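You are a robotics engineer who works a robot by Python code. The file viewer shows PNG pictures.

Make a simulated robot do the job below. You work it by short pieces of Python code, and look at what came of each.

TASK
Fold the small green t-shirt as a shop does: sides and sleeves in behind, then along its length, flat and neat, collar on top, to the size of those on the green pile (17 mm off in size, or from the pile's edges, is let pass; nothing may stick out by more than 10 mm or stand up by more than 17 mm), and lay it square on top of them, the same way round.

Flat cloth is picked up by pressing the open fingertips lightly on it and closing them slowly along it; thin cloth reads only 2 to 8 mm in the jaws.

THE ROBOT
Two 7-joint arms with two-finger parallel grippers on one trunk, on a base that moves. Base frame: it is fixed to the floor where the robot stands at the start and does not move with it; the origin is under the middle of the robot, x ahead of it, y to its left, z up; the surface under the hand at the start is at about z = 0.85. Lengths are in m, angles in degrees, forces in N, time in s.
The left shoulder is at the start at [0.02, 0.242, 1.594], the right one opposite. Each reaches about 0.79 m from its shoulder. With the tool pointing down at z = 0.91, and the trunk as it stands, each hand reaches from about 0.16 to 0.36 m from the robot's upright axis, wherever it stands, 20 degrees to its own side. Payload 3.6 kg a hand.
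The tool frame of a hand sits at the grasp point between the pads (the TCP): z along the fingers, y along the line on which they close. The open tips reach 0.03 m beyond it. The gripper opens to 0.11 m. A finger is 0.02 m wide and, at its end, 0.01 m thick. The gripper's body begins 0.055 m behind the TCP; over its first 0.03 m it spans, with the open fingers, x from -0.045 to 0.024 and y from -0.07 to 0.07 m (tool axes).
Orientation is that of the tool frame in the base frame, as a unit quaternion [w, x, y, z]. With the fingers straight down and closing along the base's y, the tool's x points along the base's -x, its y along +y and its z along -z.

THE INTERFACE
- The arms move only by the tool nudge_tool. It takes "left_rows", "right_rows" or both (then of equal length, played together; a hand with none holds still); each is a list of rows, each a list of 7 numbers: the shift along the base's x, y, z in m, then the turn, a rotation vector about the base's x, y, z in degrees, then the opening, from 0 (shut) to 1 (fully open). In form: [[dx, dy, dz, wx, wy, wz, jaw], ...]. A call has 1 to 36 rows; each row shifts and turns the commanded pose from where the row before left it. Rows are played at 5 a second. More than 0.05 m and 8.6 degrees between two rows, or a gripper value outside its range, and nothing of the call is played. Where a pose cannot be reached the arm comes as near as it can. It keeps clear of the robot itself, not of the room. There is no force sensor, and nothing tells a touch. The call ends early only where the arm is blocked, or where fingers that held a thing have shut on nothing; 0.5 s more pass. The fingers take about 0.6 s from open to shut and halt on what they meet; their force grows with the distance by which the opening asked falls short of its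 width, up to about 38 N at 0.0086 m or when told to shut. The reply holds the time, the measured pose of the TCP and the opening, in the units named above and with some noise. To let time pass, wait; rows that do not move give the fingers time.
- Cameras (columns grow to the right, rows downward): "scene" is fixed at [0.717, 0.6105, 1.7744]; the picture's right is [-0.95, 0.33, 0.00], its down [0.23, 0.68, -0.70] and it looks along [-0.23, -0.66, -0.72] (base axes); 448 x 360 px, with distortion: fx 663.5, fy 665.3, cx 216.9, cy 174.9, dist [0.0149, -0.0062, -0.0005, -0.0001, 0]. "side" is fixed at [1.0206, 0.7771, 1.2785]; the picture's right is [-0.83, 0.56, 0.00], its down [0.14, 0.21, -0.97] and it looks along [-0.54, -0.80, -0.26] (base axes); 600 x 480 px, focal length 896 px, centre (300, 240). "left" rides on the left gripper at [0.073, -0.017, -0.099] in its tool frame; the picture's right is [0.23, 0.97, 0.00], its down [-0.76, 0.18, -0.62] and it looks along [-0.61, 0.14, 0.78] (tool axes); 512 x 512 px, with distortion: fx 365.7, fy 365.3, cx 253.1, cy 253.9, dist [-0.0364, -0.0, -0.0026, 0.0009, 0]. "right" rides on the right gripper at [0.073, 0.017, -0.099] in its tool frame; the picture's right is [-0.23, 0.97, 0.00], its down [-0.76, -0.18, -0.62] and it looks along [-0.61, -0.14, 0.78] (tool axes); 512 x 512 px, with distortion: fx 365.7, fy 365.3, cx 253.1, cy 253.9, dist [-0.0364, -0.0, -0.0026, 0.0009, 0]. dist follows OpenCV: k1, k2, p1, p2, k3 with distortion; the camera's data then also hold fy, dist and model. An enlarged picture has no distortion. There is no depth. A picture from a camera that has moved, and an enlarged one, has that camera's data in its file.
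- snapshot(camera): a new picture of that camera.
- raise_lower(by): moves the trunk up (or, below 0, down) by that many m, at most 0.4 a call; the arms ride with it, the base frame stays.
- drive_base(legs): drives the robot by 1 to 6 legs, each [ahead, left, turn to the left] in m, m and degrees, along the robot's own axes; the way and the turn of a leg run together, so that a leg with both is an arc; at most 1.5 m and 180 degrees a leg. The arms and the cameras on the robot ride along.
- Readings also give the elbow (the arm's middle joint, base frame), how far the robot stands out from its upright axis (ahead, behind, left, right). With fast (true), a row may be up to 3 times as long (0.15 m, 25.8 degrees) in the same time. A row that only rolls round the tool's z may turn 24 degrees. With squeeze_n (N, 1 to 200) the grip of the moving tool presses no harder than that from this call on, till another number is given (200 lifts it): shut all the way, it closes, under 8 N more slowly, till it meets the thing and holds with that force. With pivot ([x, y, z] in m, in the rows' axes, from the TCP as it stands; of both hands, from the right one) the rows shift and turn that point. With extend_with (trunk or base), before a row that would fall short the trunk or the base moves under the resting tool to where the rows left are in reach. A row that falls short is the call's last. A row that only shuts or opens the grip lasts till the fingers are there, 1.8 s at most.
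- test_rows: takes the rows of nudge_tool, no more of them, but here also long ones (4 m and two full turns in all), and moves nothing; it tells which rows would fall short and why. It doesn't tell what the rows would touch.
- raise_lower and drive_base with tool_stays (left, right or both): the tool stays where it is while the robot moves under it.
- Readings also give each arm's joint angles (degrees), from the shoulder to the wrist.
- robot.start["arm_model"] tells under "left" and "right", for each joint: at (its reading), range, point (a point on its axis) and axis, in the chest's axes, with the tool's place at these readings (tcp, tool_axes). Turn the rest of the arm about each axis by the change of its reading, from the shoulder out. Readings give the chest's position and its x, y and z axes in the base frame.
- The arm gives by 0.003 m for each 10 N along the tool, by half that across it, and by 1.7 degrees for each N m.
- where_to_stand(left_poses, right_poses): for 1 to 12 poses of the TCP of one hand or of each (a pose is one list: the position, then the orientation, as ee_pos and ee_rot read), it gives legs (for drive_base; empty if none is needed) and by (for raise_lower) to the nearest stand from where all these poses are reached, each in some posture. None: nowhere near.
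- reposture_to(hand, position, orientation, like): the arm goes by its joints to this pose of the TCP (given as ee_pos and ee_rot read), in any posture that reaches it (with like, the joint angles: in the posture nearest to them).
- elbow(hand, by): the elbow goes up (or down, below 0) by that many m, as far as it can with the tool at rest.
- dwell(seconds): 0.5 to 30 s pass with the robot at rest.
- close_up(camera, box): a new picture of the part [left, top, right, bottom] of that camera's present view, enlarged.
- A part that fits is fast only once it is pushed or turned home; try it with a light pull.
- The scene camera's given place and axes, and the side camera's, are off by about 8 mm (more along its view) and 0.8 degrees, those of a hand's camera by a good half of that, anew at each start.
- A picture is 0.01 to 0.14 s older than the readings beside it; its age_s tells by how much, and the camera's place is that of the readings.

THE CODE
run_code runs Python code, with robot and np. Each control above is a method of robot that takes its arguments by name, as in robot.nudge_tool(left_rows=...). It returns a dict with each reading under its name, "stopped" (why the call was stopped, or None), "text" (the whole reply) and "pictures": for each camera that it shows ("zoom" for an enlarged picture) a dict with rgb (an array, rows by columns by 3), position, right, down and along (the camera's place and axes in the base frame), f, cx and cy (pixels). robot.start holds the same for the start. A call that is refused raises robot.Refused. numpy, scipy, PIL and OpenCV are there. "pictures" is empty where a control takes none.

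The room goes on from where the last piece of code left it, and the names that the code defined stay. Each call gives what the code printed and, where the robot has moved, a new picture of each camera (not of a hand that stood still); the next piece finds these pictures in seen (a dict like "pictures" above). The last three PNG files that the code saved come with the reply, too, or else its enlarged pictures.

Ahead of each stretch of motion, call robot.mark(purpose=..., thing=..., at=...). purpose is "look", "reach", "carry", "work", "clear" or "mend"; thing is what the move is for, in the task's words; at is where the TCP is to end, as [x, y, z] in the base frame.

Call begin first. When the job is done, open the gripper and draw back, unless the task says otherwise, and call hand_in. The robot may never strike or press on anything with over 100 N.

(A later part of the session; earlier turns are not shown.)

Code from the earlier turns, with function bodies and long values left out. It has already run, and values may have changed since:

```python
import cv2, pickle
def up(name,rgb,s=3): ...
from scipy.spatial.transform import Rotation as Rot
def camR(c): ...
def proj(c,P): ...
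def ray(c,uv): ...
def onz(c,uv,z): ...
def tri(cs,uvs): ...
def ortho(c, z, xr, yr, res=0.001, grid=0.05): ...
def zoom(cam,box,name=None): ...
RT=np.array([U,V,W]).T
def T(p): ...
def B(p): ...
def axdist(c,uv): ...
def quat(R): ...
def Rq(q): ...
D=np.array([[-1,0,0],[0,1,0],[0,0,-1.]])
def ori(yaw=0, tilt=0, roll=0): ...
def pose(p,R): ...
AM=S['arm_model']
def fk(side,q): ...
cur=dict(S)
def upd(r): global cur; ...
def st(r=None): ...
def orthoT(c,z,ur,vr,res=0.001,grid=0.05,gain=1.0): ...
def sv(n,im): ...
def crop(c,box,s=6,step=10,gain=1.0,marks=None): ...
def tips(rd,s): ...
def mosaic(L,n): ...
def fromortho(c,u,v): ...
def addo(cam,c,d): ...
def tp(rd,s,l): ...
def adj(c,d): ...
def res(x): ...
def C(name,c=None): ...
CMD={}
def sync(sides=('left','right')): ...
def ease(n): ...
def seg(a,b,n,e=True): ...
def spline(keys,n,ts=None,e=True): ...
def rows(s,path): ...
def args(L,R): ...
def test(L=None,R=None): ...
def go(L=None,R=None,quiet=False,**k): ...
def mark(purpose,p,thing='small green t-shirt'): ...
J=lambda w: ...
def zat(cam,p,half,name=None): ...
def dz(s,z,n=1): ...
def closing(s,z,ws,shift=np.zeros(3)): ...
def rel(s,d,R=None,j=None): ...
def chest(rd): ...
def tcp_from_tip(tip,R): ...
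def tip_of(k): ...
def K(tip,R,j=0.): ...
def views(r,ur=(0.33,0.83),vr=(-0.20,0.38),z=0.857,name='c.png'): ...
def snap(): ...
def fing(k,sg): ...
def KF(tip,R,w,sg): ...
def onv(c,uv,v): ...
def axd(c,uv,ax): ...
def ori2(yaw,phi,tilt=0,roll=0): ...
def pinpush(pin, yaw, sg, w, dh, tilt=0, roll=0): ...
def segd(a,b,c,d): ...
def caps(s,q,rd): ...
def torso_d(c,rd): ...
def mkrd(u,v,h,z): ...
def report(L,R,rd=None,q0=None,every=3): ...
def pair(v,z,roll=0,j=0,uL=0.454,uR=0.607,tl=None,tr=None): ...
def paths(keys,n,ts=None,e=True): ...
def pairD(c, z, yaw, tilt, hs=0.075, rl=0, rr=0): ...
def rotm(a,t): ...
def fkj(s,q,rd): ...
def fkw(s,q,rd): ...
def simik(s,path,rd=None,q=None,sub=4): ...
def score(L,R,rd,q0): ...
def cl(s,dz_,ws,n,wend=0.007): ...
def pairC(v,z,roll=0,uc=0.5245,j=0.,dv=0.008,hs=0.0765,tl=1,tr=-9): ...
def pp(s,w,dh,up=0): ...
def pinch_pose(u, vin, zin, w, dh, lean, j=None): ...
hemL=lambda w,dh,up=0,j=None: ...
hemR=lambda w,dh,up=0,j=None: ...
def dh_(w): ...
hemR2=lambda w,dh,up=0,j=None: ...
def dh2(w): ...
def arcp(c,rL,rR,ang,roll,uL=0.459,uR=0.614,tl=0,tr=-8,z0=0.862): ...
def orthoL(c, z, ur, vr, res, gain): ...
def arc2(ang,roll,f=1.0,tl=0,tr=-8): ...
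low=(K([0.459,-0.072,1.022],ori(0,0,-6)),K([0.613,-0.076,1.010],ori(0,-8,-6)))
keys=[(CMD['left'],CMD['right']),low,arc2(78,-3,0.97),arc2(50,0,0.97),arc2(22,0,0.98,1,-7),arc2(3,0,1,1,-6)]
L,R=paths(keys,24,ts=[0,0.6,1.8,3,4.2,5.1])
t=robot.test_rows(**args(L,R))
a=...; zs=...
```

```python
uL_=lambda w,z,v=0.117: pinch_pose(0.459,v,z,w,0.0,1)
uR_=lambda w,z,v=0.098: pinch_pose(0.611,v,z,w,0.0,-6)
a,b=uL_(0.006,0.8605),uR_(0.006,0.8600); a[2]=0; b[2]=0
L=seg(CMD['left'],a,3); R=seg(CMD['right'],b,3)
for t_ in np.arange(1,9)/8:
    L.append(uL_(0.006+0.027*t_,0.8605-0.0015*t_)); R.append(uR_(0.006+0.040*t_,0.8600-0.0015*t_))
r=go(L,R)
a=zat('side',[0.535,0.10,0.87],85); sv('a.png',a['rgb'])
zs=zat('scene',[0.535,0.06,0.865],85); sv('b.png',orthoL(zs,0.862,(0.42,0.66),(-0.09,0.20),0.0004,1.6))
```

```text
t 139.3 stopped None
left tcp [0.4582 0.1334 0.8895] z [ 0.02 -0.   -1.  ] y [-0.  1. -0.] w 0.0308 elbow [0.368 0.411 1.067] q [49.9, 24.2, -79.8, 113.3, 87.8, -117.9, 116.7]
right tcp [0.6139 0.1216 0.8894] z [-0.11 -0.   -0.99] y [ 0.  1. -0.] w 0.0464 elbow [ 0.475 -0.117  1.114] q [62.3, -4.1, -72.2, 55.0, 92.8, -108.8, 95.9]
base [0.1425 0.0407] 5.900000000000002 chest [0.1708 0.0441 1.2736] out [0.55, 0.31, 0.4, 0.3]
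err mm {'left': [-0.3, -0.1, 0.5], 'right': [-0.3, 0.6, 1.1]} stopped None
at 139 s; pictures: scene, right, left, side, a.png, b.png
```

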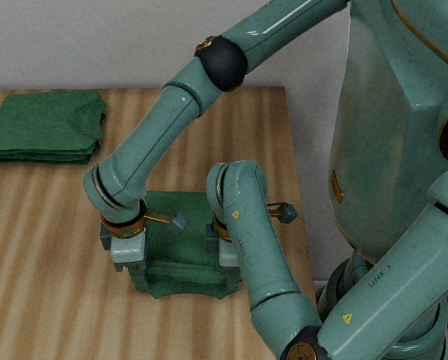

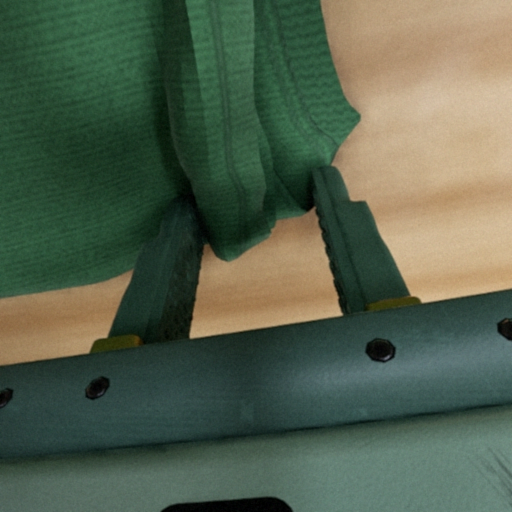

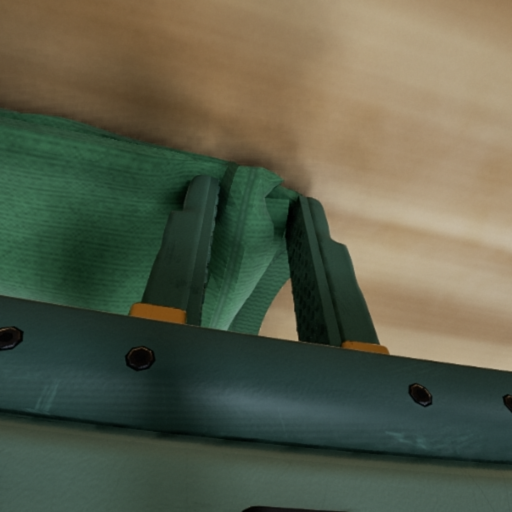

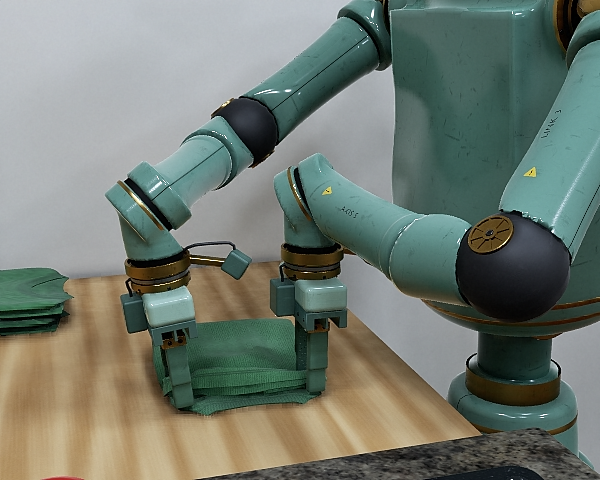

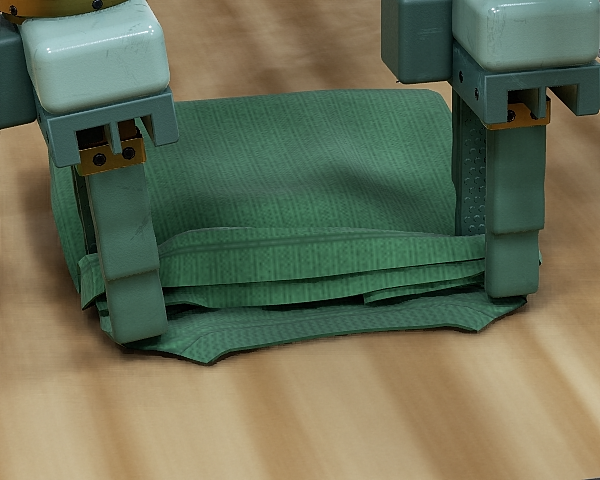

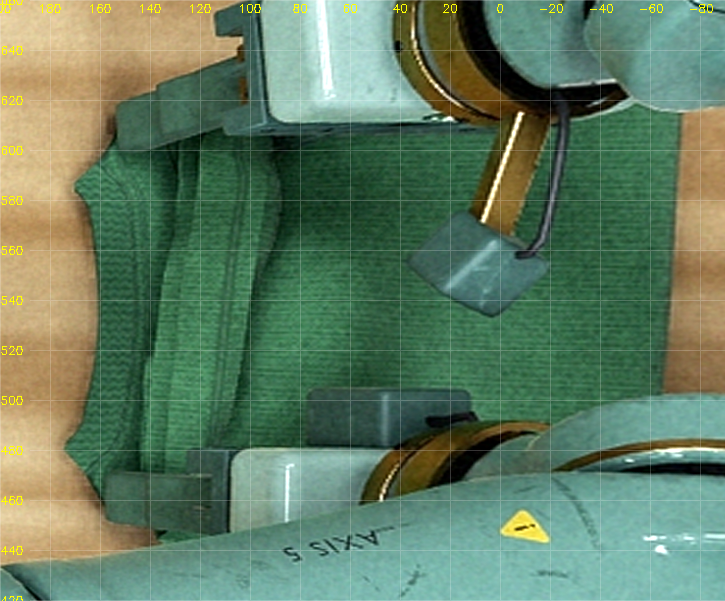

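```python
def pp(s,w,dh,up=0):
    pin={'left':[0.465,0.085,0.8590+up],'right':[0.608,0.074,0.8588+up]}[s]
    return pinpush(pin,0,-1,w,dh,tilt={'left':3,'right':-7}[s])
P_={}
for s in ('left','right'):
    k0=CMD[s]; up=[k0[0]+[0,0,0.026],k0[1],k0[2]]
    P=spline([k0,up,pp(s,0.012,0.004,0.030),pp(s,0.012,0.004)],13,ts=[0,1,2.4,3.6])
    P+=[pp(s,0.012+0.046*t,0.004-0.0015*t) for t in np.arange(1,10)/9]
    P_[s]=P
L,R=P_['left'],P_['right']
q=report(L,R,every=5)
t=robot.test_rows(**args(L,R)); print(t['text'])
if 'every row is in reach' in t['text']:
    mark('work',L[-1][0]); r=go(L,R)
    a=zat('side',[0.535,0.10,0.87],85); sv('a.png',a['rgb'])
    zs=zat('scene',[0.535,0.06,0.865],85); sv('b.png',orthoL(zs,0.862,(0.42,0.66),(-0.09,0.20),0.0004,1.6))
```

```text
4 L [  55   22  -82  115   95 -124  124] 0.000 R [  63    0  -71   62   97 -112  100] 0.000 arms 0.026 torso 0.053 0.164 wall 0.158 elz 1.09 1.12
9 L [  61   10  -89  105  101 -131  136] 0.000 R [  58   11  -66   75   97 -107   96] 0.000 arms 0.025 torso 0.047 0.191 wall 0.150 elz 1.10 1.10
14 L [  55   13  -86  106   92 -125  127] 0.000 R [  58    7  -68   69   94 -107   95] 0.000 arms 0.025 torso 0.050 0.177 wall 0.158 elz 1.08 1.10
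19 L [  53   18  -83  110   88 -121  122] 0.000 R [  60    3  -70   63   94 -109   96] 0.000 arms 0.025 torso 0.052 0.166 wall 0.158 elz 1.07 1.10
21 L [  52   19  -83  110   88 -120  121] 0.000 R [  61    1  -70   62   94 -109   96] 0.000 arms 0.025 torso 0.053 0.162 wall 0.158 elz 1.07 1.11
every row is in reach
t 144.4 stopped None
left tcp [0.463  0.112  0.8913] z [ 0.05  0.03 -1.  ] y [-0.    1.    0.03] w 0.0578 elbow [0.383 0.386 1.07 ] q [52.2, 19.4, -82.7, 110.7, 87.7, -120.4, 121.4]
right tcp [0.6121 0.1027 0.8913] z [-0.13  0.04 -0.99] y [0.01 1.   0.03] w 0.0581 elbow [ 0.477 -0.143  1.107] q [60.8, 0.8, -70.4, 61.2, 94.4, -109.4, 96.5]
base [0.1425 0.0407] 5.900000000000002 chest [0.1706 0.0438 1.2741] out [0.55, 0.31, 0.38, 0.3]
err mm {'left': [-0.4, -0.8, 0.9], 'right': [0.3, 0.8, 1.3]} stopped None
at 145 s; pictures: scene, right, left, side, a.png, b.png
```

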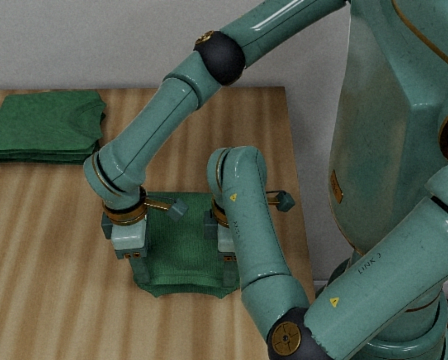

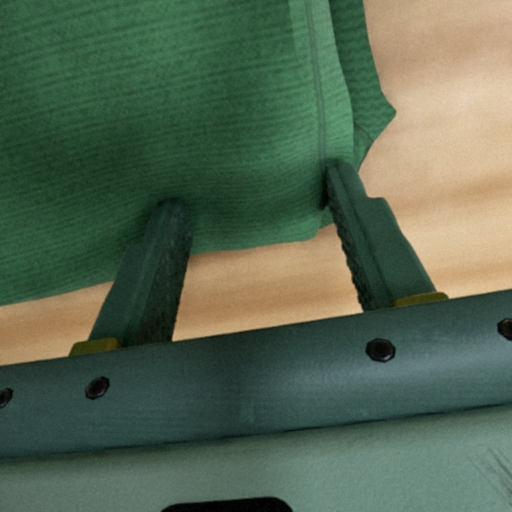

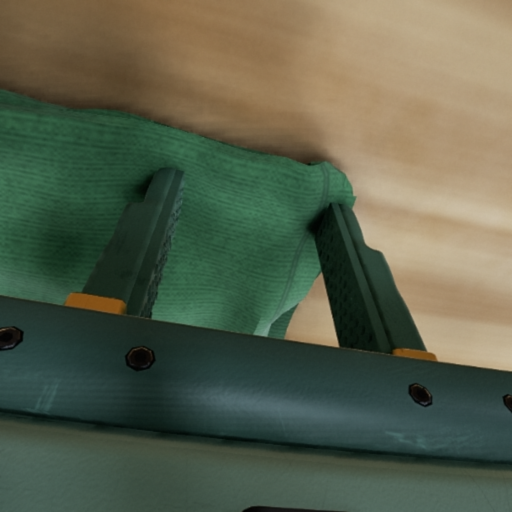

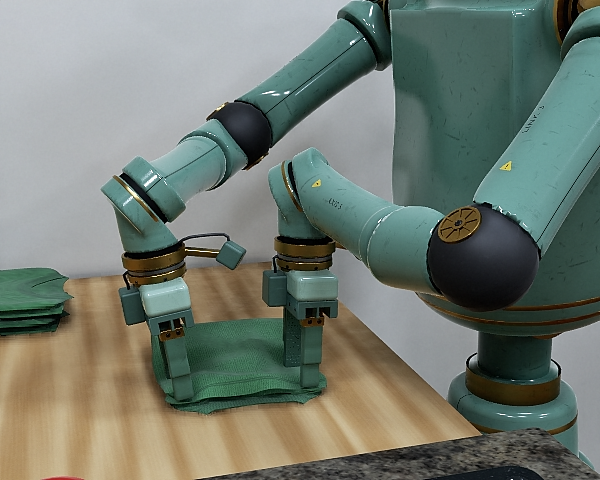

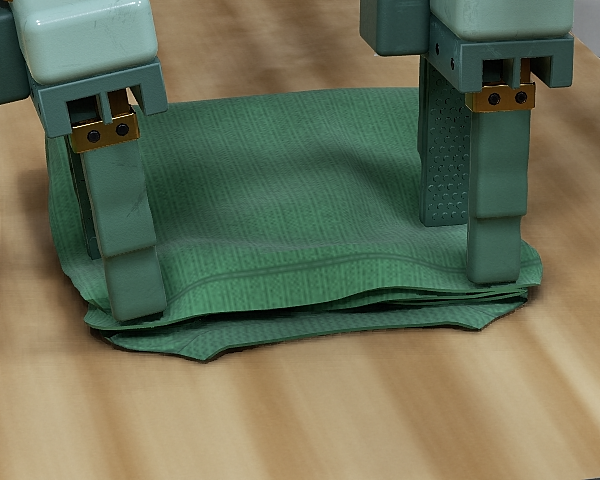

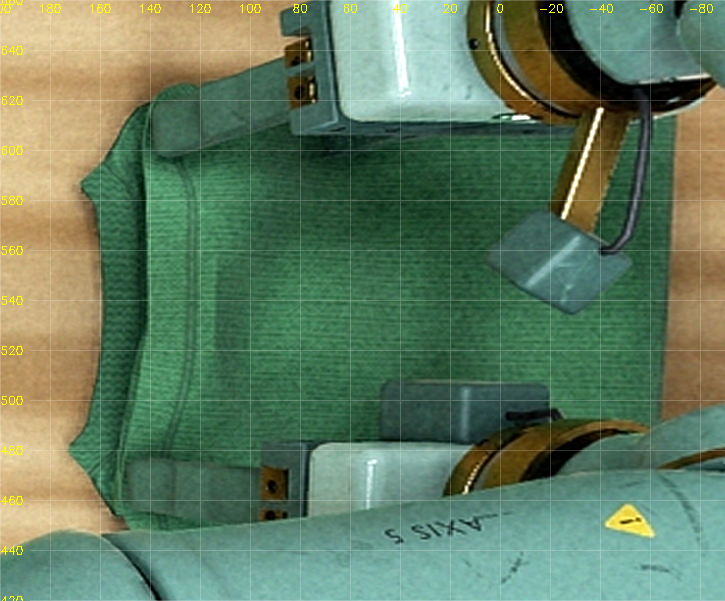

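```python
a=zat('side',[0.59,0.14,0.862],36); b=zat('side',[0.485,0.15,0.862],36); sv('a.png',np.hstack([a['rgb'],b['rgb']]))
b=zoom('left',[120,100,420,400]); c=zoom('right',[120,50,420,350]); sv('b.png',np.clip(np.hstack([b['rgb'],c['rgb']])*1.3,0,255).astype(np.uint8))
```

```text
at 145 s; pictures: a.png, b.png
```

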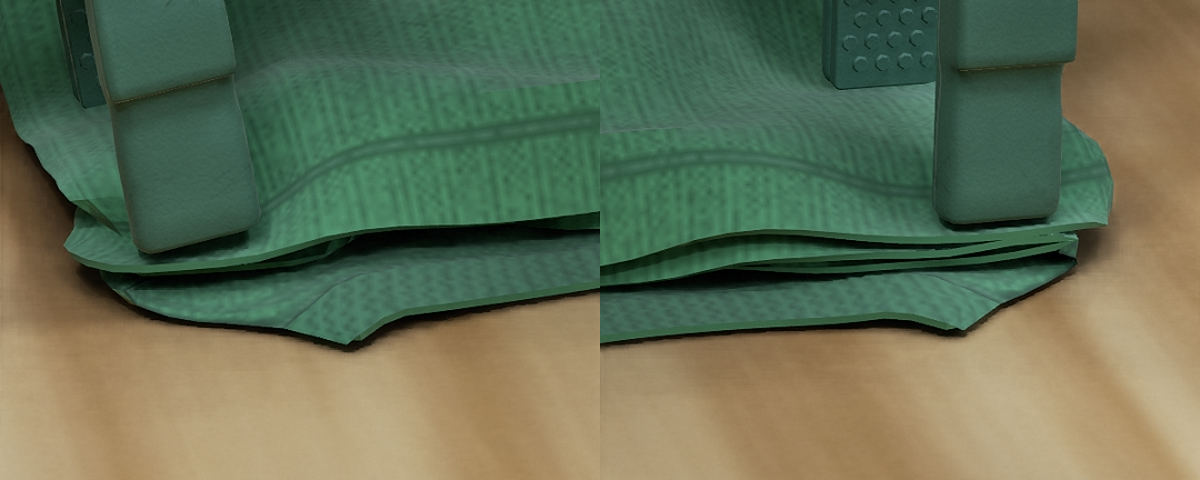

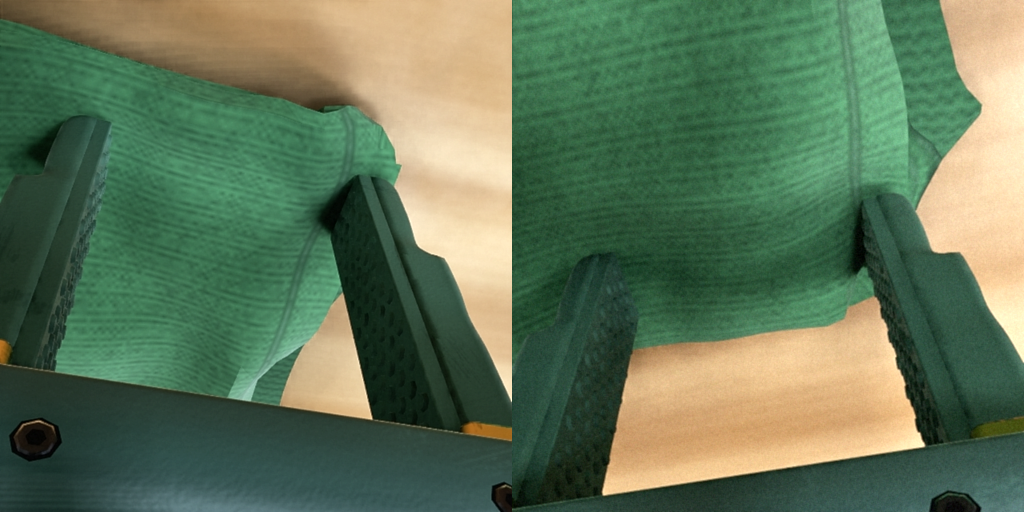

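```python
dL=lambda w,dh,z,j=None: pinch_pose(0.465,0.085,z,w,dh,3,j)
dR=lambda w,dh,z,j=None: pinch_pose(0.608,0.074,z,w,dh,-7,j)
mark('reach',dL(0.058,0.001,0.858)[0])
r=go(seg(CMD['left'],dL(0.058,0.0015,0.8555),3),seg(CMD['right'],dR(0.058,0.002,0.8555),3),quiet=True)
for s in ('left','right'): print(s,[ (T(r[s+'_ee_pos'])+(RT.T@Rq(r[s+'_ee_rot']))@np.array([0,y,0.03])) for y in (-0.029,0.039)])
ws=[0.054,0.05,0.046,0.042,0.038,0.034,0.03]
def dhL(w): return np.interp(w,[0.012,0.058],[0.001,0.0015])
def dhR(w): return np.interp(w,[0.012,0.058],[0.0013,0.002])
r=go([dL(w,dhL(w),0.8552) for w in ws],[dR(w,dhR(w),0.8552) for w in ws],squeeze_n=20)
a=zat('side',[0.535,0.10,0.87],75); sv('a.png',a['rgb'])
b=zoom('left',[120,100,420,400]); c=zoom('right',[120,50,420,350]); sv('b.png',np.clip(np.hstack([b['rgb'],c['rgb']])*1.3,0,255).astype(np.uint8))
```

```text
err mm {'left': [-1.0, -0.7, 3.8], 'right': [-0.2, 0.4, 3.4]} stopped None
left [array([0.4642, 0.0842, 0.8594]), array([0.4642, 0.1522, 0.8577])]
right [array([0.6077, 0.0744, 0.8589]), array([0.6079, 0.1424, 0.8569])]
t 147.6 stopped None
left tcp [0.463  0.1021 0.889 ] z [ 0.05 -0.03 -1.  ] y [-0.    1.   -0.03] w 0.03 elbow [0.377 0.386 1.064] q [50.3, 19.5, -81.1, 110.4, 84.3, -116.1, 117.5]
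right tcp [0.6114 0.0937 0.8883] z [-0.12 -0.04 -0.99] y [-0.    1.   -0.04] w 0.0304 elbow [ 0.478 -0.14   1.11 ] q [61.5, 0.2, -72.0, 59.8, 95.2, -112.6, 98.0]
base [0.1424 0.0408] 5.900000000000002 chest [0.1698 0.0447 1.2742] out [0.55, 0.31, 0.38, 0.3]
err mm {'left': [-0.4, 1.2, 4.3], 'right': [-0.2, 3.5, 3.9]} stopped None
at 148 s; pictures: scene, right, left, side, a.png, b.png
```

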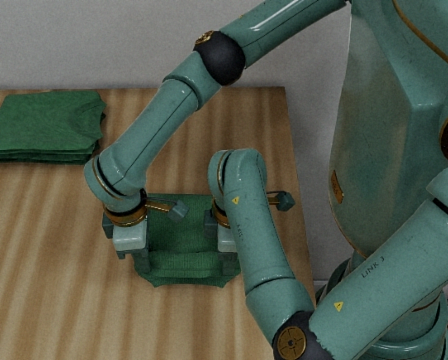

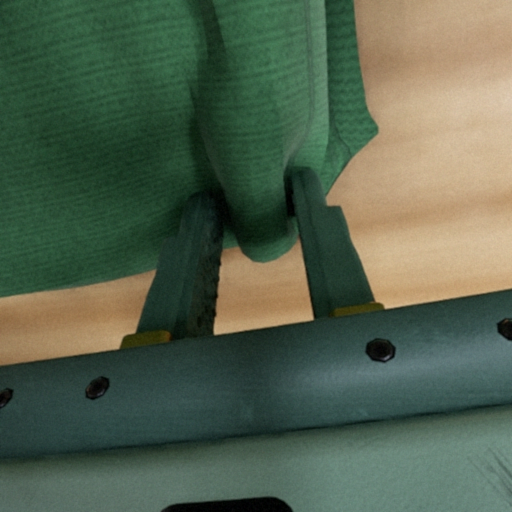

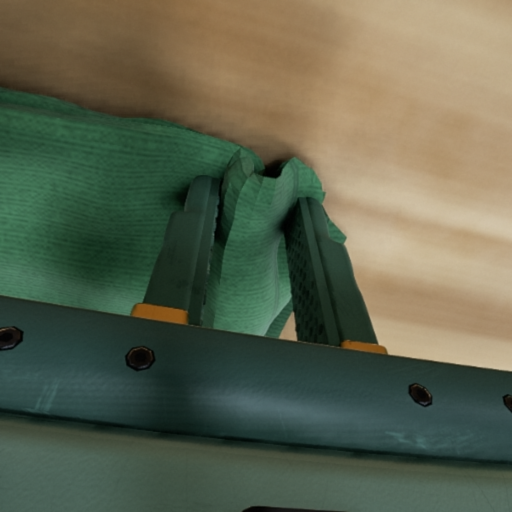

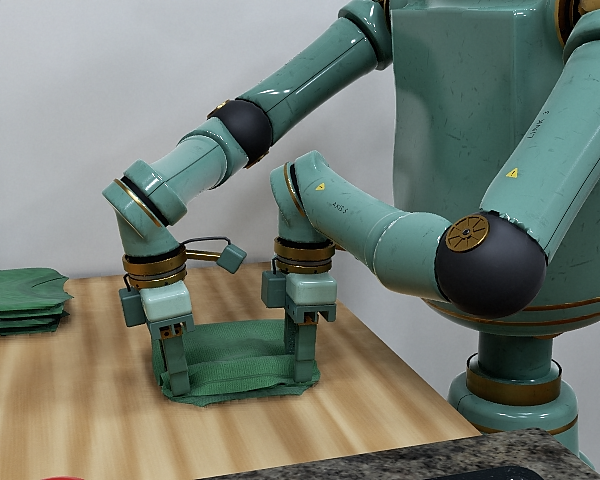

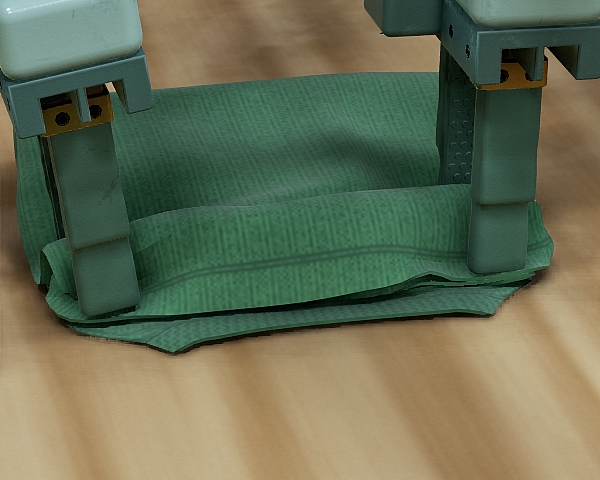

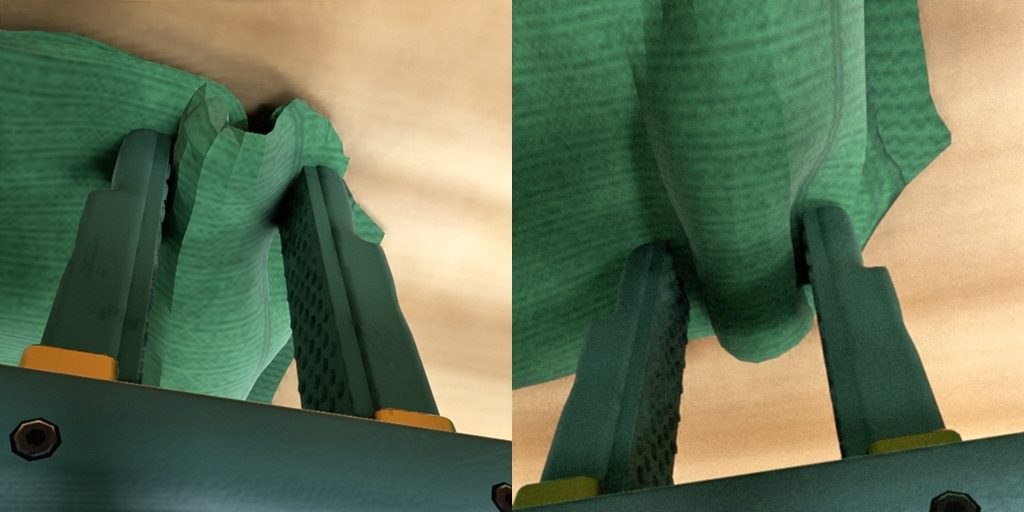

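```python
ws=[0.0265,0.023,0.0195,0.016,0.012,0.0,0.0]
r=go([dL(max(w,0.012),dhL(w),0.8556,J(w)) for w in ws],[dR(max(w,0.012),dhR(w),0.8556,J(w)) for w in ws],squeeze_n=22)
a=zat('side',[0.535,0.09,0.87],75); sv('a.png',a['rgb'])
b=zoom('left',[120,100,420,400]); c=zoom('right',[120,50,420,350]); sv('b.png',np.clip(np.hstack([b['rgb'],c['rgb']])*1.3,0,255).astype(np.uint8))
zs=zat('scene',[0.535,0.04,0.865],85); sv('c.png',orthoL(zs,0.862,(0.42,0.66),(-0.09,0.20),0.0004,1.6))
```

```text
t 149.5 stopped None
left tcp [0.4632 0.0933 0.8895] z [ 0.06 -0.04 -1.  ] y [ 0.    1.   -0.04] w 0.0125 elbow [0.378 0.38  1.062] q [50.2, 18.3, -81.0, 109.7, 83.8, -115.5, 117.3]
right tcp [0.6109 0.0849 0.8892] z [-0.12 -0.06 -0.99] y [-0.01  1.   -0.06] w 0.0125 elbow [ 0.478 -0.145  1.11 ] q [61.6, 1.2, -72.6, 61.1, 96.0, -114.3, 99.1]
base [0.1424 0.0408] 5.900000000000002 chest [0.1697 0.0447 1.2742] out [0.55, 0.31, 0.37, 0.3]
err mm {'left': [-0.3, 1.0, 4.2], 'right': [-0.7, 3.1, 4.2]} stopped None
at 150 s; pictures: scene, right, left, side, a.png, b.png, c.png
```

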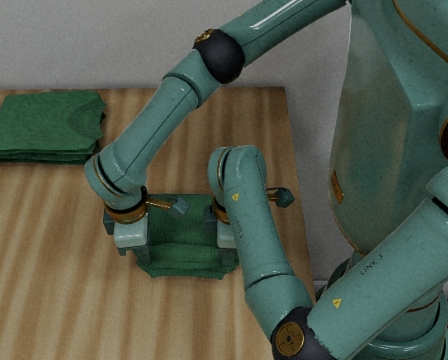

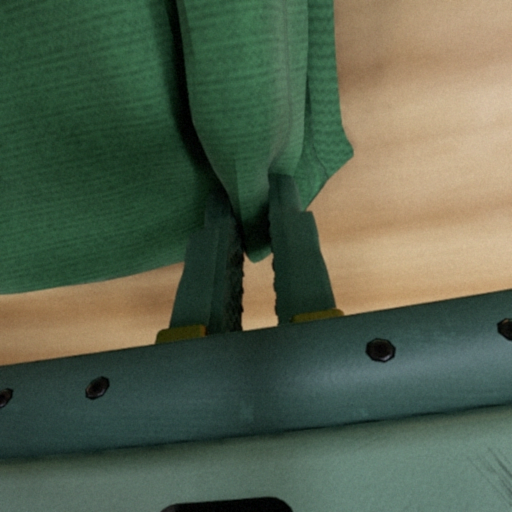

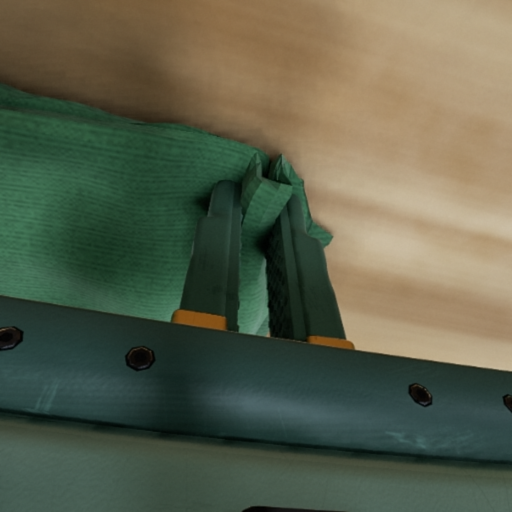

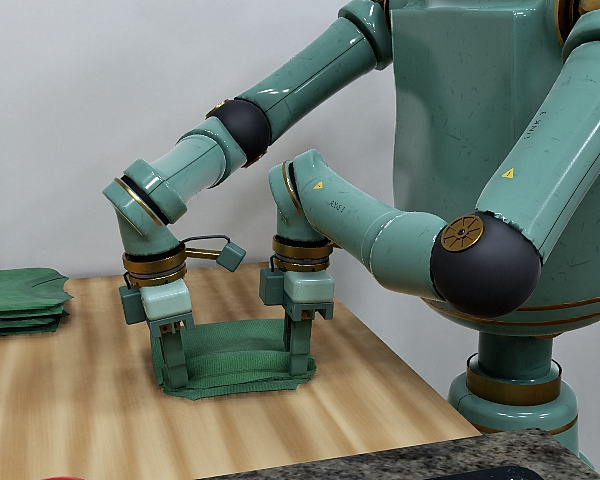

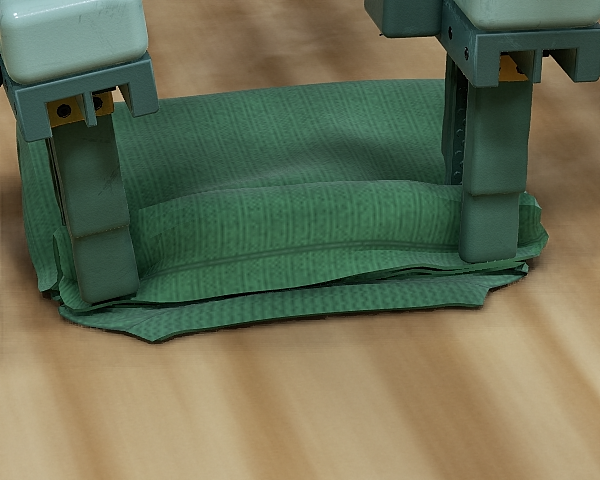

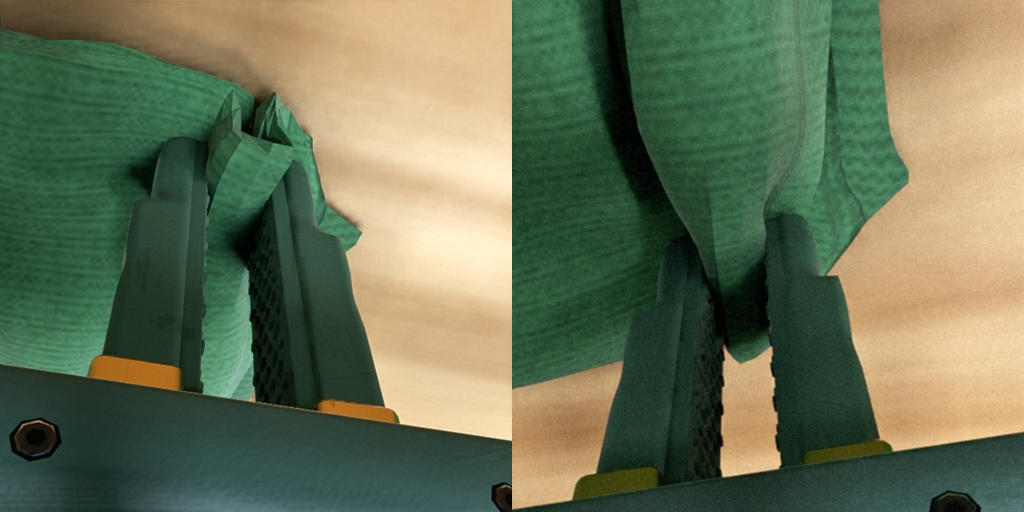

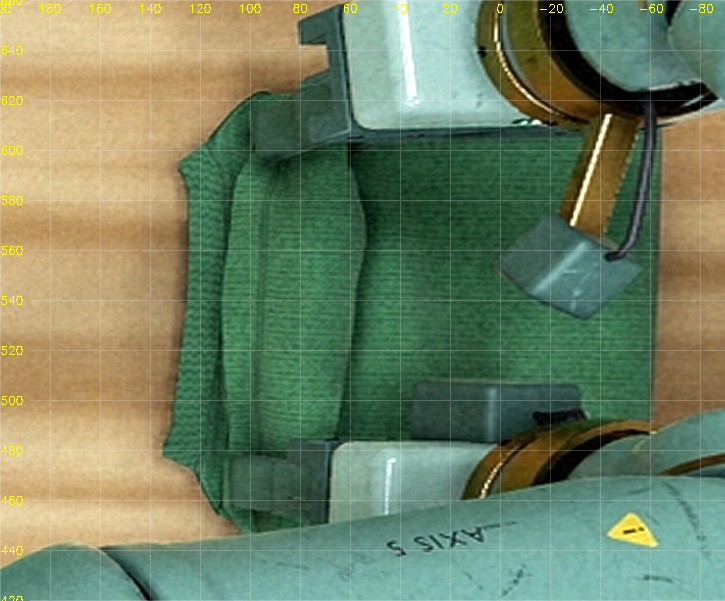

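```python
def pairD(c,z,yaw,tilt,rl=0,rr=0,hs=0.0715,off=0.0025,j=0.):
    Rz=Rot.from_euler('z',yaw,degrees=True).as_matrix(); d=Rz[:,0]; n=Rz[:,1]; c=np.array([c[0],c[1],z]); out=[]
    for sg,lean in ((-1,rl),(1,rr)):
        Rm=RT@Rz@Rot.from_euler('x',tilt,degrees=True).as_matrix()@Rot.from_euler('y',-lean,degrees=True).as_matrix()@D
        out.append(K(c+sg*hs*d+sg*off*n*np.sin(np.radians(min(tilt*3,90))),Rm,j))
    return out
def simelbow(s,q,rd,by):
    q=np.array(q,float); p0,R0,pts,_=fkj(s,q,rd); zt=pts[3][2]+by; rng=np.array(AM[s]['range'])
    for it in range(200):
        p,R,pts,ax=fkj(s,q,rd); Jm=np.vstack([np.cross(ax,p-pts).T,ax.T*0.3]); nv=np.linalg.svd(Jm)[2][-1]
        dzn=np.cross(ax[:3],pts[3]-pts[:3])[:,2]@nv[:3]; e=zt-pts[3][2]
        if abs(e)<0.001 or abs(dzn)<0.01: break
        q=q+np.degrees(nv*np.clip(e/dzn,-0.02,0.02)); q=simik(s,[[T(p0),R0,0]],rd,q)[0][0]
    return q
def ride(k,b0,b1):
    Rz=Rot.from_euler('z',b1[2]-b0[2],degrees=True).as_matrix()
    return [Rz@(k[0]-[b0[0],b0[1],0])+[b1[0],b1[1],0],Rz@k[1],k[2]]
k1=(K([0.464,0.082,0.885],ori(0,3)),K([0.608,0.074,0.885],ori(0,-7)))
k2=(K([0.464,0.045,0.965],ori(0,2)),K([0.608,0.040,0.962],ori(0,-9)))
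k3=pairD((0.538,-0.01),1.025,-2,3,1,-10,off=0)
k4=pairD((0.60,0.0),1.055,-28,22,0,-10)
k5=pairD((0.72,0.045),1.062,-58,45,2,-6)
L1,R1=paths([(CMD['left'],CMD['right']),k1,k2,k3],14,ts=[0,0.8,2,3.2])
L2,R2=paths([k3,k4,k5],16)
q=report(L1+L2,R1+R2,every=4)
b0=(0.1425,0.041,5.9)
for b1,by in [((0.19,0.025,-18),-0.07),((0.19,0.04,-22),-0.07)]:
    print(b1)
    q_=dict(q); q_['right']=simelbow('right',q['right'],cur,by)
    rd=mkrd(*b1,1.274); k6=[ride(k,b0,b1) for k in k5]; print([tip_of(k).round(3) for k in k6])
    L4,R4=paths([k6,k6,pairD((0.84,-0.235),1.06,-88,55,14,6),pairD((0.93,-0.253),1.04,-90,62,20,12),pairD((0.86,-0.253),0.965,-90,48,20,12),pairD((0.79,-0.253),0.91,-90,32,20,12)],20,e=False)
    report(L4,R4,rd,q_,every=2)
```

```text
3 L [  55   15  -82  110   91 -122  125] 0.000 R [  62    6  -71   69  100 -116  102] 0.000 arms 0.026 torso 0.048 0.182 wall 0.158 elz 1.08 1.11
7 L [  67    9  -83  111  108 -128  137] 0.000 R [  69   13  -71   79  116 -126  112] 0.000 arms 0.029 torso 0.045 0.217 wall 0.144 elz 1.13 1.15
11 L [  77   -1  -83  104  121 -130  142] 0.000 R [  75   22  -70   88  127 -129  116] 0.000 arms 0.029 torso 0.051 0.221 wall 0.096 elz 1.18 1.18
15 L [  82   -5  -84   99  127 -133  139] 0.000 R [  75   28  -66   92  128 -126  117] 0.000 arms 0.029 torso 0.058 0.229 wall 0.066 elz 1.21 1.19
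19 L [  88   -8  -86   93  133 -142  128] 0.000 R [  70   33  -57   94  122 -117  118] 0.000 arms 0.028 torso 0.080 0.253 wall 0.035 elz 1.24 1.17
23 L [  87   -6  -87   90  128 -154  113] 0.000 R [  63   35  -49   97  104 -101  120] 0.000 arms 0.025 torso 0.121 0.275 wall 0.021 elz 1.23 1.15
27 L [  70   -2  -72   91   95 -164   83] 0.000 R [ 57  33 -44  99  81 -86 128] 0.000 arms 0.021 torso 0.151 0.261 wall 0.030 elz 1.15 1.12
29 L [  68    0  -70   91   74 -148   59] 0.000 R [ 55  31 -44  98  72 -82 131] 0.000 arms 0.022 torso 0.158 0.254 wall 0.039 elz 1.14 1.11
(0.19, 0.025, -18)
[array([ 0.707, -0.135,  1.062]), array([ 0.732, -0.276,  1.062])]
1 L [  67    0  -69   92   75 -150   60] 0.000 R [  42    8  -14   99   64 -107  120] 0.000 arms 0.022 torso 0.157 0.159 wall 0.032 elz 1.14 1.04
3 L [  67    0  -69   92   75 -150   60] 0.000 R [  42    8  -14   99   64 -107  120] 0.000 arms 0.022 torso 0.157 0.159 wall 0.032 elz 1.14 1.04
5 L [  73    6  -76   89   58 -120   40] 0.000 R [ 44   5 -17  92  48 -93 117] 0.000 arms 0.017 torso 0.183 0.153 wall 0.044 elz 1.16 1.05
7 L [ 77   9 -81  78  44 -89  22] 0.000 R [ 51   2 -20  74  31 -74 115] 0.000 arms 0.011 torso 0.213 0.160 wall 0.055 elz 1.18 1.08
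9 L [ 79   7 -84  62  36 -67  12] 0.000 R [ 61  -1 -24  52  20 -55 114] 0.000 arms 0.009 torso 0.211 0.171 wall 0.052 elz 1.19 1.12
11 L [ 79   4 -87  49  29 -50   8] 0.000 R [ 70  -6 -27  28   7 -36 119] 0.000 arms 0.007 torso 0.201 0.172 wall 0.053 elz 1.19 1.17
13 L [ 77   5 -86  53  36 -54   7] 0.000 R [ 64  -4 -25  37  12 -48 118] 0.000 arms 0.007 torso 0.202 0.167 wall 0.053 elz 1.18 1.14
15 L [ 73   6 -86  60  40 -60  10] 0.000 R [ 55  -2 -23  51  16 -61 118] 0.000 arms 0.007 torso 0.202 0.154 wall 0.053 elz 1.16 1.09
17 L [ 71   7 -85  63  47 -63  10] 0.000 R [ 51  -2 -22  56  20 -72 118] 0.000 arms 0.007 torso 0.200 0.145 wall 0.053 elz 1.15 1.08
19 L [ 69   7 -84  65  54 -66  10] 0.000 R [ 48  -2 -20  60  23 -83 119] 0.000 arms 0.007 torso 0.197 0.136 wall 0.053 elz 1.14 1.06
(0.19, 0.04, -22)
[array([ 0.695, -0.156,  1.062]), array([ 0.71 , -0.298,  1.062])]
1 L [  67    0  -69   92   75 -150   60] 0.000 R [  42    8  -14   99   64 -107  120] 0.000 arms 0.022 torso 0.157 0.159 wall 0.025 elz 1.14 1.04
3 L [  67    0  -69   92   75 -150   60] 0.000 R [  42    8  -14   99   64 -107  120] 0.000 arms 0.022 torso 0.157 0.159 wall 0.025 elz 1.14 1.04
5 L [  72    8  -75   90   58 -122   41] 0.000 R [ 45   4 -17  89  48 -91 115] 0.000 arms 0.017 torso 0.186 0.152 wall 0.047 elz 1.16 1.05
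7 L [ 76  12 -80  80  44 -92  25] 0.000 R [ 55  -1 -22  67  31 -69 111] 0.000 arms 0.011 torso 0.221 0.159 wall 0.056 elz 1.18 1.09
9 L [ 79  11 -84  65  37 -70  15] 0.000 R [ 67  -6 -26  39  21 -47 110] 0.000 arms 0.009 torso 0.223 0.168 wall 0.054 elz 1.19 1.15
11 L [ 78   8 -87  53  29 -54  11] 0.000 R [ 79 -12 -34   7  13 -23 115] 0.013 arms 0.012 torso 0.214 0.162 wall 0.051 elz 1.19 1.22
13 L [ 76   9 -86  57  35 -57  10] 0.000 R [ 78 -12 -34   7  19 -29 111] 0.003 arms 0.008 torso 0.214 0.161 wall 0.052 elz 1.18 1.21
15 L [ 73  10 -85  63  40 -62  13] 0.000 R [108 -18   4   2  80   3   4] 0.494 arms 0.245 torso 0.212 0.133 wall 0.106 elz 1.16 1.37
17 L [ 70  11 -84  66  47 -65  13] 0.000 R [122 -23 -96   2   4  47 163] 0.686 arms 0.296 torso 0.210 0.082 wall 0.149 elz 1.15 1.40
19 L [ 68  11 -83  68  54 -68  13] 0.000 R [  75  -23 -144    2  -46  158  147] 0.360 arms -0.068 torso 0.207 0.104 wall 0.149 elz 1.14 1.15
at 150 s; pictures: none, as the robot has not moved
```

```python
k4=pairD((0.605,0.0),1.06,-30,12,1,-10)
k5=pairD((0.72,0.035),1.07,-62,42,5,-6)
L2,R2=paths([k3,k4,k5],18)
q=report(L1+L2,R1+R2,every=4)
t=robot.test_rows(**args(L1+L2,R1+R2)); print(t['text'])
if 'every row is in reach' in t['text']:
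    mark('carry',[0.79,-0.253,0.93]); r=go(L1,R1)
    a=zat('side',[0.535,0.0,0.94],110); sv('a.png',a['rgb'])
```

```text
3 L [  55   15  -82  110   91 -122  125] 0.000 R [  62    6  -71   69  100 -116  102] 0.000 arms 0.026 torso 0.048 0.182 wall 0.158 elz 1.08 1.11
7 L [  67    9  -83  111  108 -128  137] 0.000 R [  69   13  -71   79  116 -126  112] 0.000 arms 0.029 torso 0.045 0.217 wall 0.144 elz 1.13 1.15
11 L [  77   -1  -83  104  121 -130  142] 0.000 R [  75   22  -70   88  127 -129  116] 0.000 arms 0.029 torso 0.051 0.221 wall 0.096 elz 1.18 1.18
15 L [  81   -4  -82  100  125 -133  138] 0.000 R [  76   27  -68   90  130 -128  118] 0.000 arms 0.029 torso 0.059 0.231 wall 0.072 elz 1.20 1.19
19 L [  84   -3  -81   97  130 -139  126] 0.000 R [  76   30  -64   89  127 -123  122] 0.000 arms 0.029 torso 0.081 0.256 wall 0.053 elz 1.22 1.20
23 L [  83   -2  -78   93  127 -149  109] 0.000 R [  74   32  -59   90  117 -113  127] 0.000 arms 0.029 torso 0.123 0.279 wall 0.040 elz 1.22 1.19
27 L [  73   -1  -70   94  106 -162   88] 0.000 R [ 66  35 -52  97  93 -96 133] 0.000 arms 0.026 torso 0.154 0.274 wall 0.024 elz 1.17 1.16
31 L [  65    1  -64   94   69 -141   47] 0.000 R [ 60  34 -49 100  75 -85 140] 0.000 arms 0.029 torso 0.160 0.265 wall 0.025 elz 1.13 1.14
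every row is in reach
t 152.8 stopped None
left tcp [ 0.4656 -0.0093  1.0544] z [ 0.02  0.05 -1.  ] y [0.03 1.   0.05] w 0.0122 elbow [0.469 0.267 1.198] q [79.9, -4.0, -82.8, 101.4, 123.3, -130.4, 142.5]
right tcp [ 0.6145 -0.014   1.0543] z [-0.17  0.06 -0.98] y [0.04 1.   0.05] w 0.0118 elbow [ 0.506 -0.274  1.191] q [76.4, 25.4, -69.7, 90.5, 129.9, -128.5, 116.4]
base [0.1425 0.0407] 5.900000000000002 chest [0.1712 0.0439 1.2742] out [0.55, 0.31, 0.3, 0.42]
err mm {'left': [-0.4, -0.2, -0.6], 'right': [-0.1, 0.2, -0.2]} stopped None
at 153 s; pictures: scene, right, left, side, a.png
```

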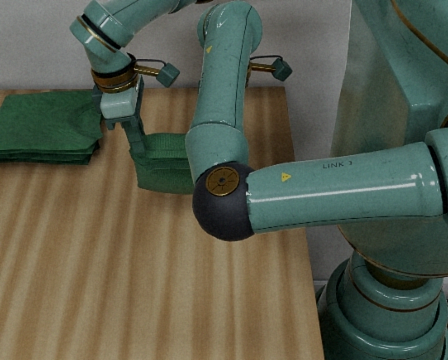

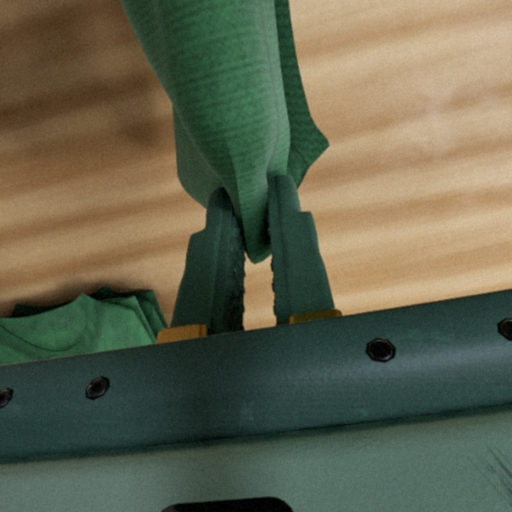

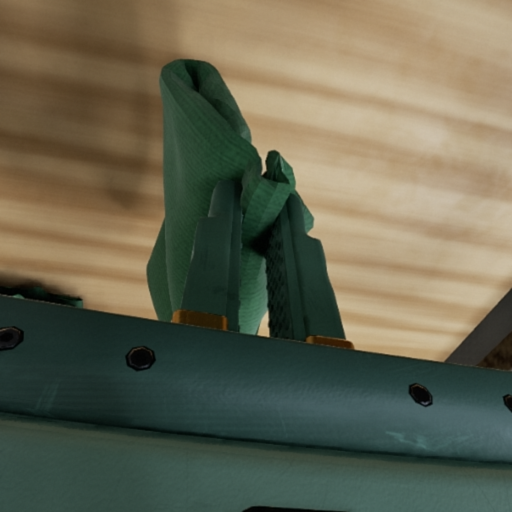

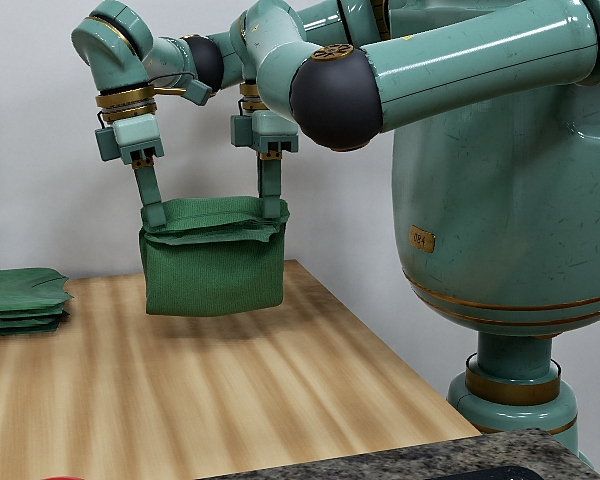

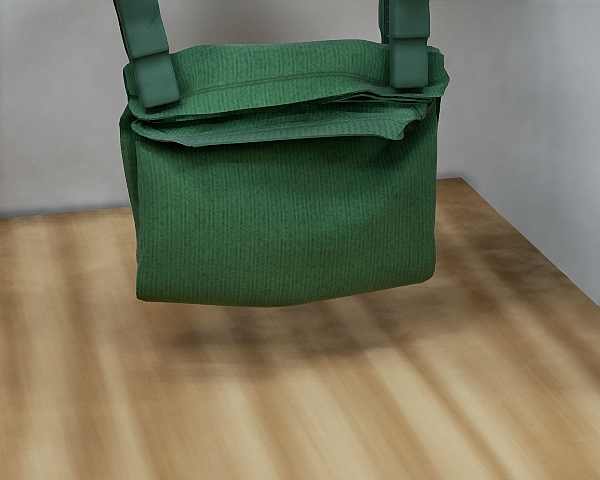

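```python
r=go(L2,R2)
if not r['stopped']:
    r=robot.elbow(hand='right',by=-0.10); st(r)
b0=(0.1425,0.041,5.9); b1=(0.19,0.028,-15.5)
qq={s:np.array(cur[s+'_joint angles']) for s in ('left','right')}
for f_ in (0,0.5,1):
    b=[b0[i]+(b1[i]-b0[i])*f_ for i in range(3)]; rd=mkrd(*b,1.274)
    cr=caps('right',qq['right'],rd); print(b,'wall',[round(min(T(c[0])[1],T(c[1])[1])-c[2]+0.40,3) for c in cr])
k6=[ride(CMD[s],b0,b1) for s in ('left','right')]; print([tip_of(k).round(3) for k in k6])
L4,R4=paths([k6,pairD((0.84,-0.235),1.065,-88,55,17,5),pairD((0.93,-0.253),1.04,-90,62,24,11),pairD((0.86,-0.253),0.965,-90,48,24,11),pairD((0.79,-0.253),0.91,-90,32,24,11)],16,e=False)
report(L4,R4,mkrd(*b1,1.274),qq,every=2)
```

```text
t 158.3 stopped None
left tcp [0.6647 0.09   1.0921] z [ 0.63  0.24 -0.74] y [0.65 0.35 0.67] w 0.011 elbow [0.468 0.323 1.198] q [79.9, 6.0, -80.9, 94.3, 80.0, -130.2, 54.9]
right tcp [ 0.7396 -0.0388  1.0922] z [ 0.54  0.41 -0.74] y [0.66 0.35 0.67] w 0.0103 elbow [ 0.465 -0.328  1.139] q [60.9, 34.7, -49.9, 99.9, 75.6, -84.7, 140.1]
base [0.1425 0.0407] 5.900000000000002 chest [0.1709 0.0438 1.2742] out [0.62, 0.31, 0.31, 0.48]
err mm {'left': [-0.6, 0.1, -0.1], 'right': [0.0, 0.3, 0.0]} stopped None
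t 160.0 stopped None
left tcp [0.6648 0.0898 1.0919] z [ 0.63  0.24 -0.74] y [0.65 0.35 0.67] w 0.011 elbow [0.468 0.321 1.197] q [80.0, 5.9, -80.8, 94.4, 80.2, -130.5, 55.1]
right tcp [ 0.7402 -0.0384  1.0912] z [ 0.54  0.41 -0.74] y [0.66 0.35 0.67] w 0.0103 elbow [ 0.427 -0.174  1.042] q [42.1, 1.0, -7.2, 100.0, 61.3, -118.5, 122.9]
base [0.1425 0.0407] 5.900000000000002 chest [0.1715 0.0439 1.2734] out [0.62, 0.31, 0.31, 0.3]
[0.1425, 0.041, 5.9] wall [np.float64(0.158), np.float64(0.183), np.float64(0.242), np.float64(0.272), np.float64(0.366), np.float64(0.326)]
[0.16625, 0.0345, -4.799999999999999] wall [np.float64(0.122), np.float64(0.127), np.float64(0.146), np.float64(0.168), np.float64(0.265), np.float64(0.215)]
[0.19, 0.028, -15.499999999999998] wall [np.float64(0.075), np.float64(0.058), np.float64(0.059), np.float64(0.073), np.float64(0.169), np.float64(0.111)]
[array([ 0.715, -0.118,  1.07 ]), array([ 0.736, -0.259,  1.07 ])]
1 L [  80    7  -82   85   59 -105   34] 0.000 R [ 45   2 -10  90  46 -97 115] 0.000 arms 0.024 torso 0.197 0.148 wall 0.056 elz 1.20 1.05
3 L [ 80   7 -85  76  45 -81  21] 0.000 R [ 49   2 -14  78  31 -77 112] 0.000 arms 0.019 torso 0.211 0.156 wall 0.054 elz 1.20 1.07
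5 L [ 81   4 -88  58  37 -59  10] 0.000 R [ 57   0 -17  57  21 -58 111] 0.000 arms 0.018 torso 0.205 0.171 wall 0.050 elz 1.20 1.11
7 L [ 80   0 -91  44  30 -41   5] 0.000 R [ 64  -3 -20  38   9 -41 115] 0.000 arms 0.017 torso 0.192 0.176 wall 0.051 elz 1.19 1.14
9 L [ 78   2 -91  49  37 -44   4] 0.000 R [ 59  -2 -19  45  13 -51 114] 0.000 arms 0.017 torso 0.193 0.168 wall 0.051 elz 1.18 1.12
11 L [ 75   4 -90  57  41 -50   7] 0.000 R [ 51   0 -17  56  17 -64 115] 0.000 arms 0.017 torso 0.196 0.153 wall 0.051 elz 1.17 1.08
13 L [ 73   5 -90  60  48 -54   7] 0.000 R [ 48   0 -16  61  20 -75 115] 0.000 arms 0.017 torso 0.196 0.143 wall 0.051 elz 1.16 1.06
15 L [ 71   5 -89  63  56 -56   6] 0.000 R [ 45  -1 -14  64  23 -85 116] 0.000 arms 0.017 torso 0.194 0.133 wall 0.051 elz 1.15 1.05
at 160 s; pictures: scene, right, left, side
```

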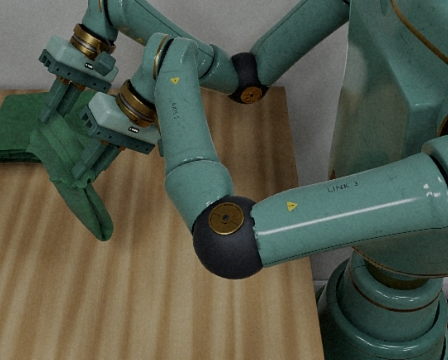

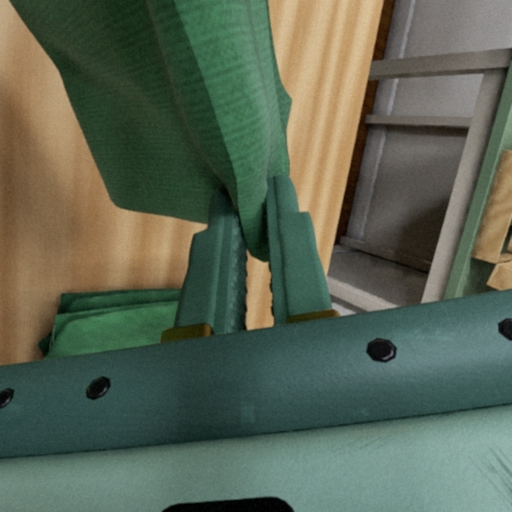

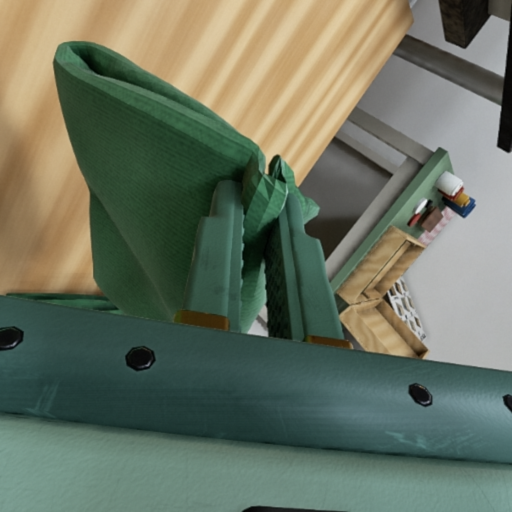

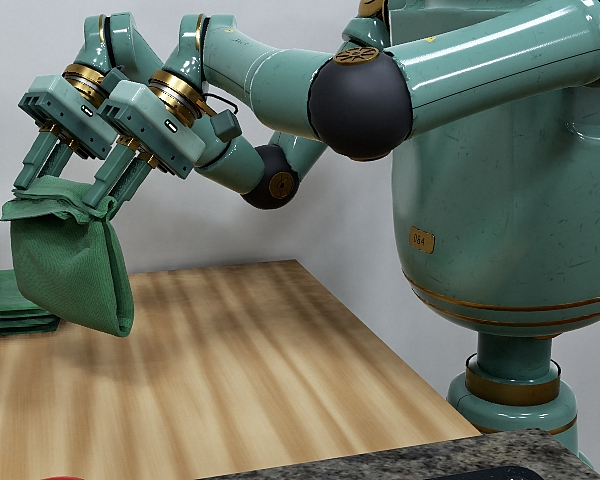

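```python
r=robot.drive_base(legs=[[0.0475,-0.009,-21.4]]); st(r); sync()
for s in CMD: print(s,tip_of(CMD[s]))
a=zat('side',[0.72,-0.19,0.98],110); sv('a.png',a['rgb'])
zs=zat('scene',[0.78,-0.22,0.95],90); sv('b.png',cv2.resize(np.clip(zs['rgb']*1.5,0,255).astype(np.uint8),None,fx=1.6,fy=1.6))
```

```text
t 165.6 stopped None
left tcp [ 0.6922 -0.1191  1.0917] z [ 0.68 -0.01 -0.74] y [0.73 0.08 0.67] w 0.011 elbow [0.595 0.169 1.197] q [80.0, 5.9, -80.8, 94.4, 80.1, -130.5, 55.2]
right tcp [ 0.7143 -0.2661  1.0918] z [ 0.65  0.18 -0.74] y [0.74 0.08 0.67] w 0.0103 elbow [ 0.374 -0.277  1.042] q [42.1, 1.0, -7.3, 100.2, 61.3, -118.6, 123.2]
base [0.1883 0.0245] -15.5 chest [0.2167 0.0195 1.2735] out [0.62, 0.31, 0.31, 0.3]
left [ 0.7125 -0.1194  1.0696]
right [ 0.7338 -0.2607  1.0697]
at 166 s; pictures: scene, right, left, side, a.png, b.png
```

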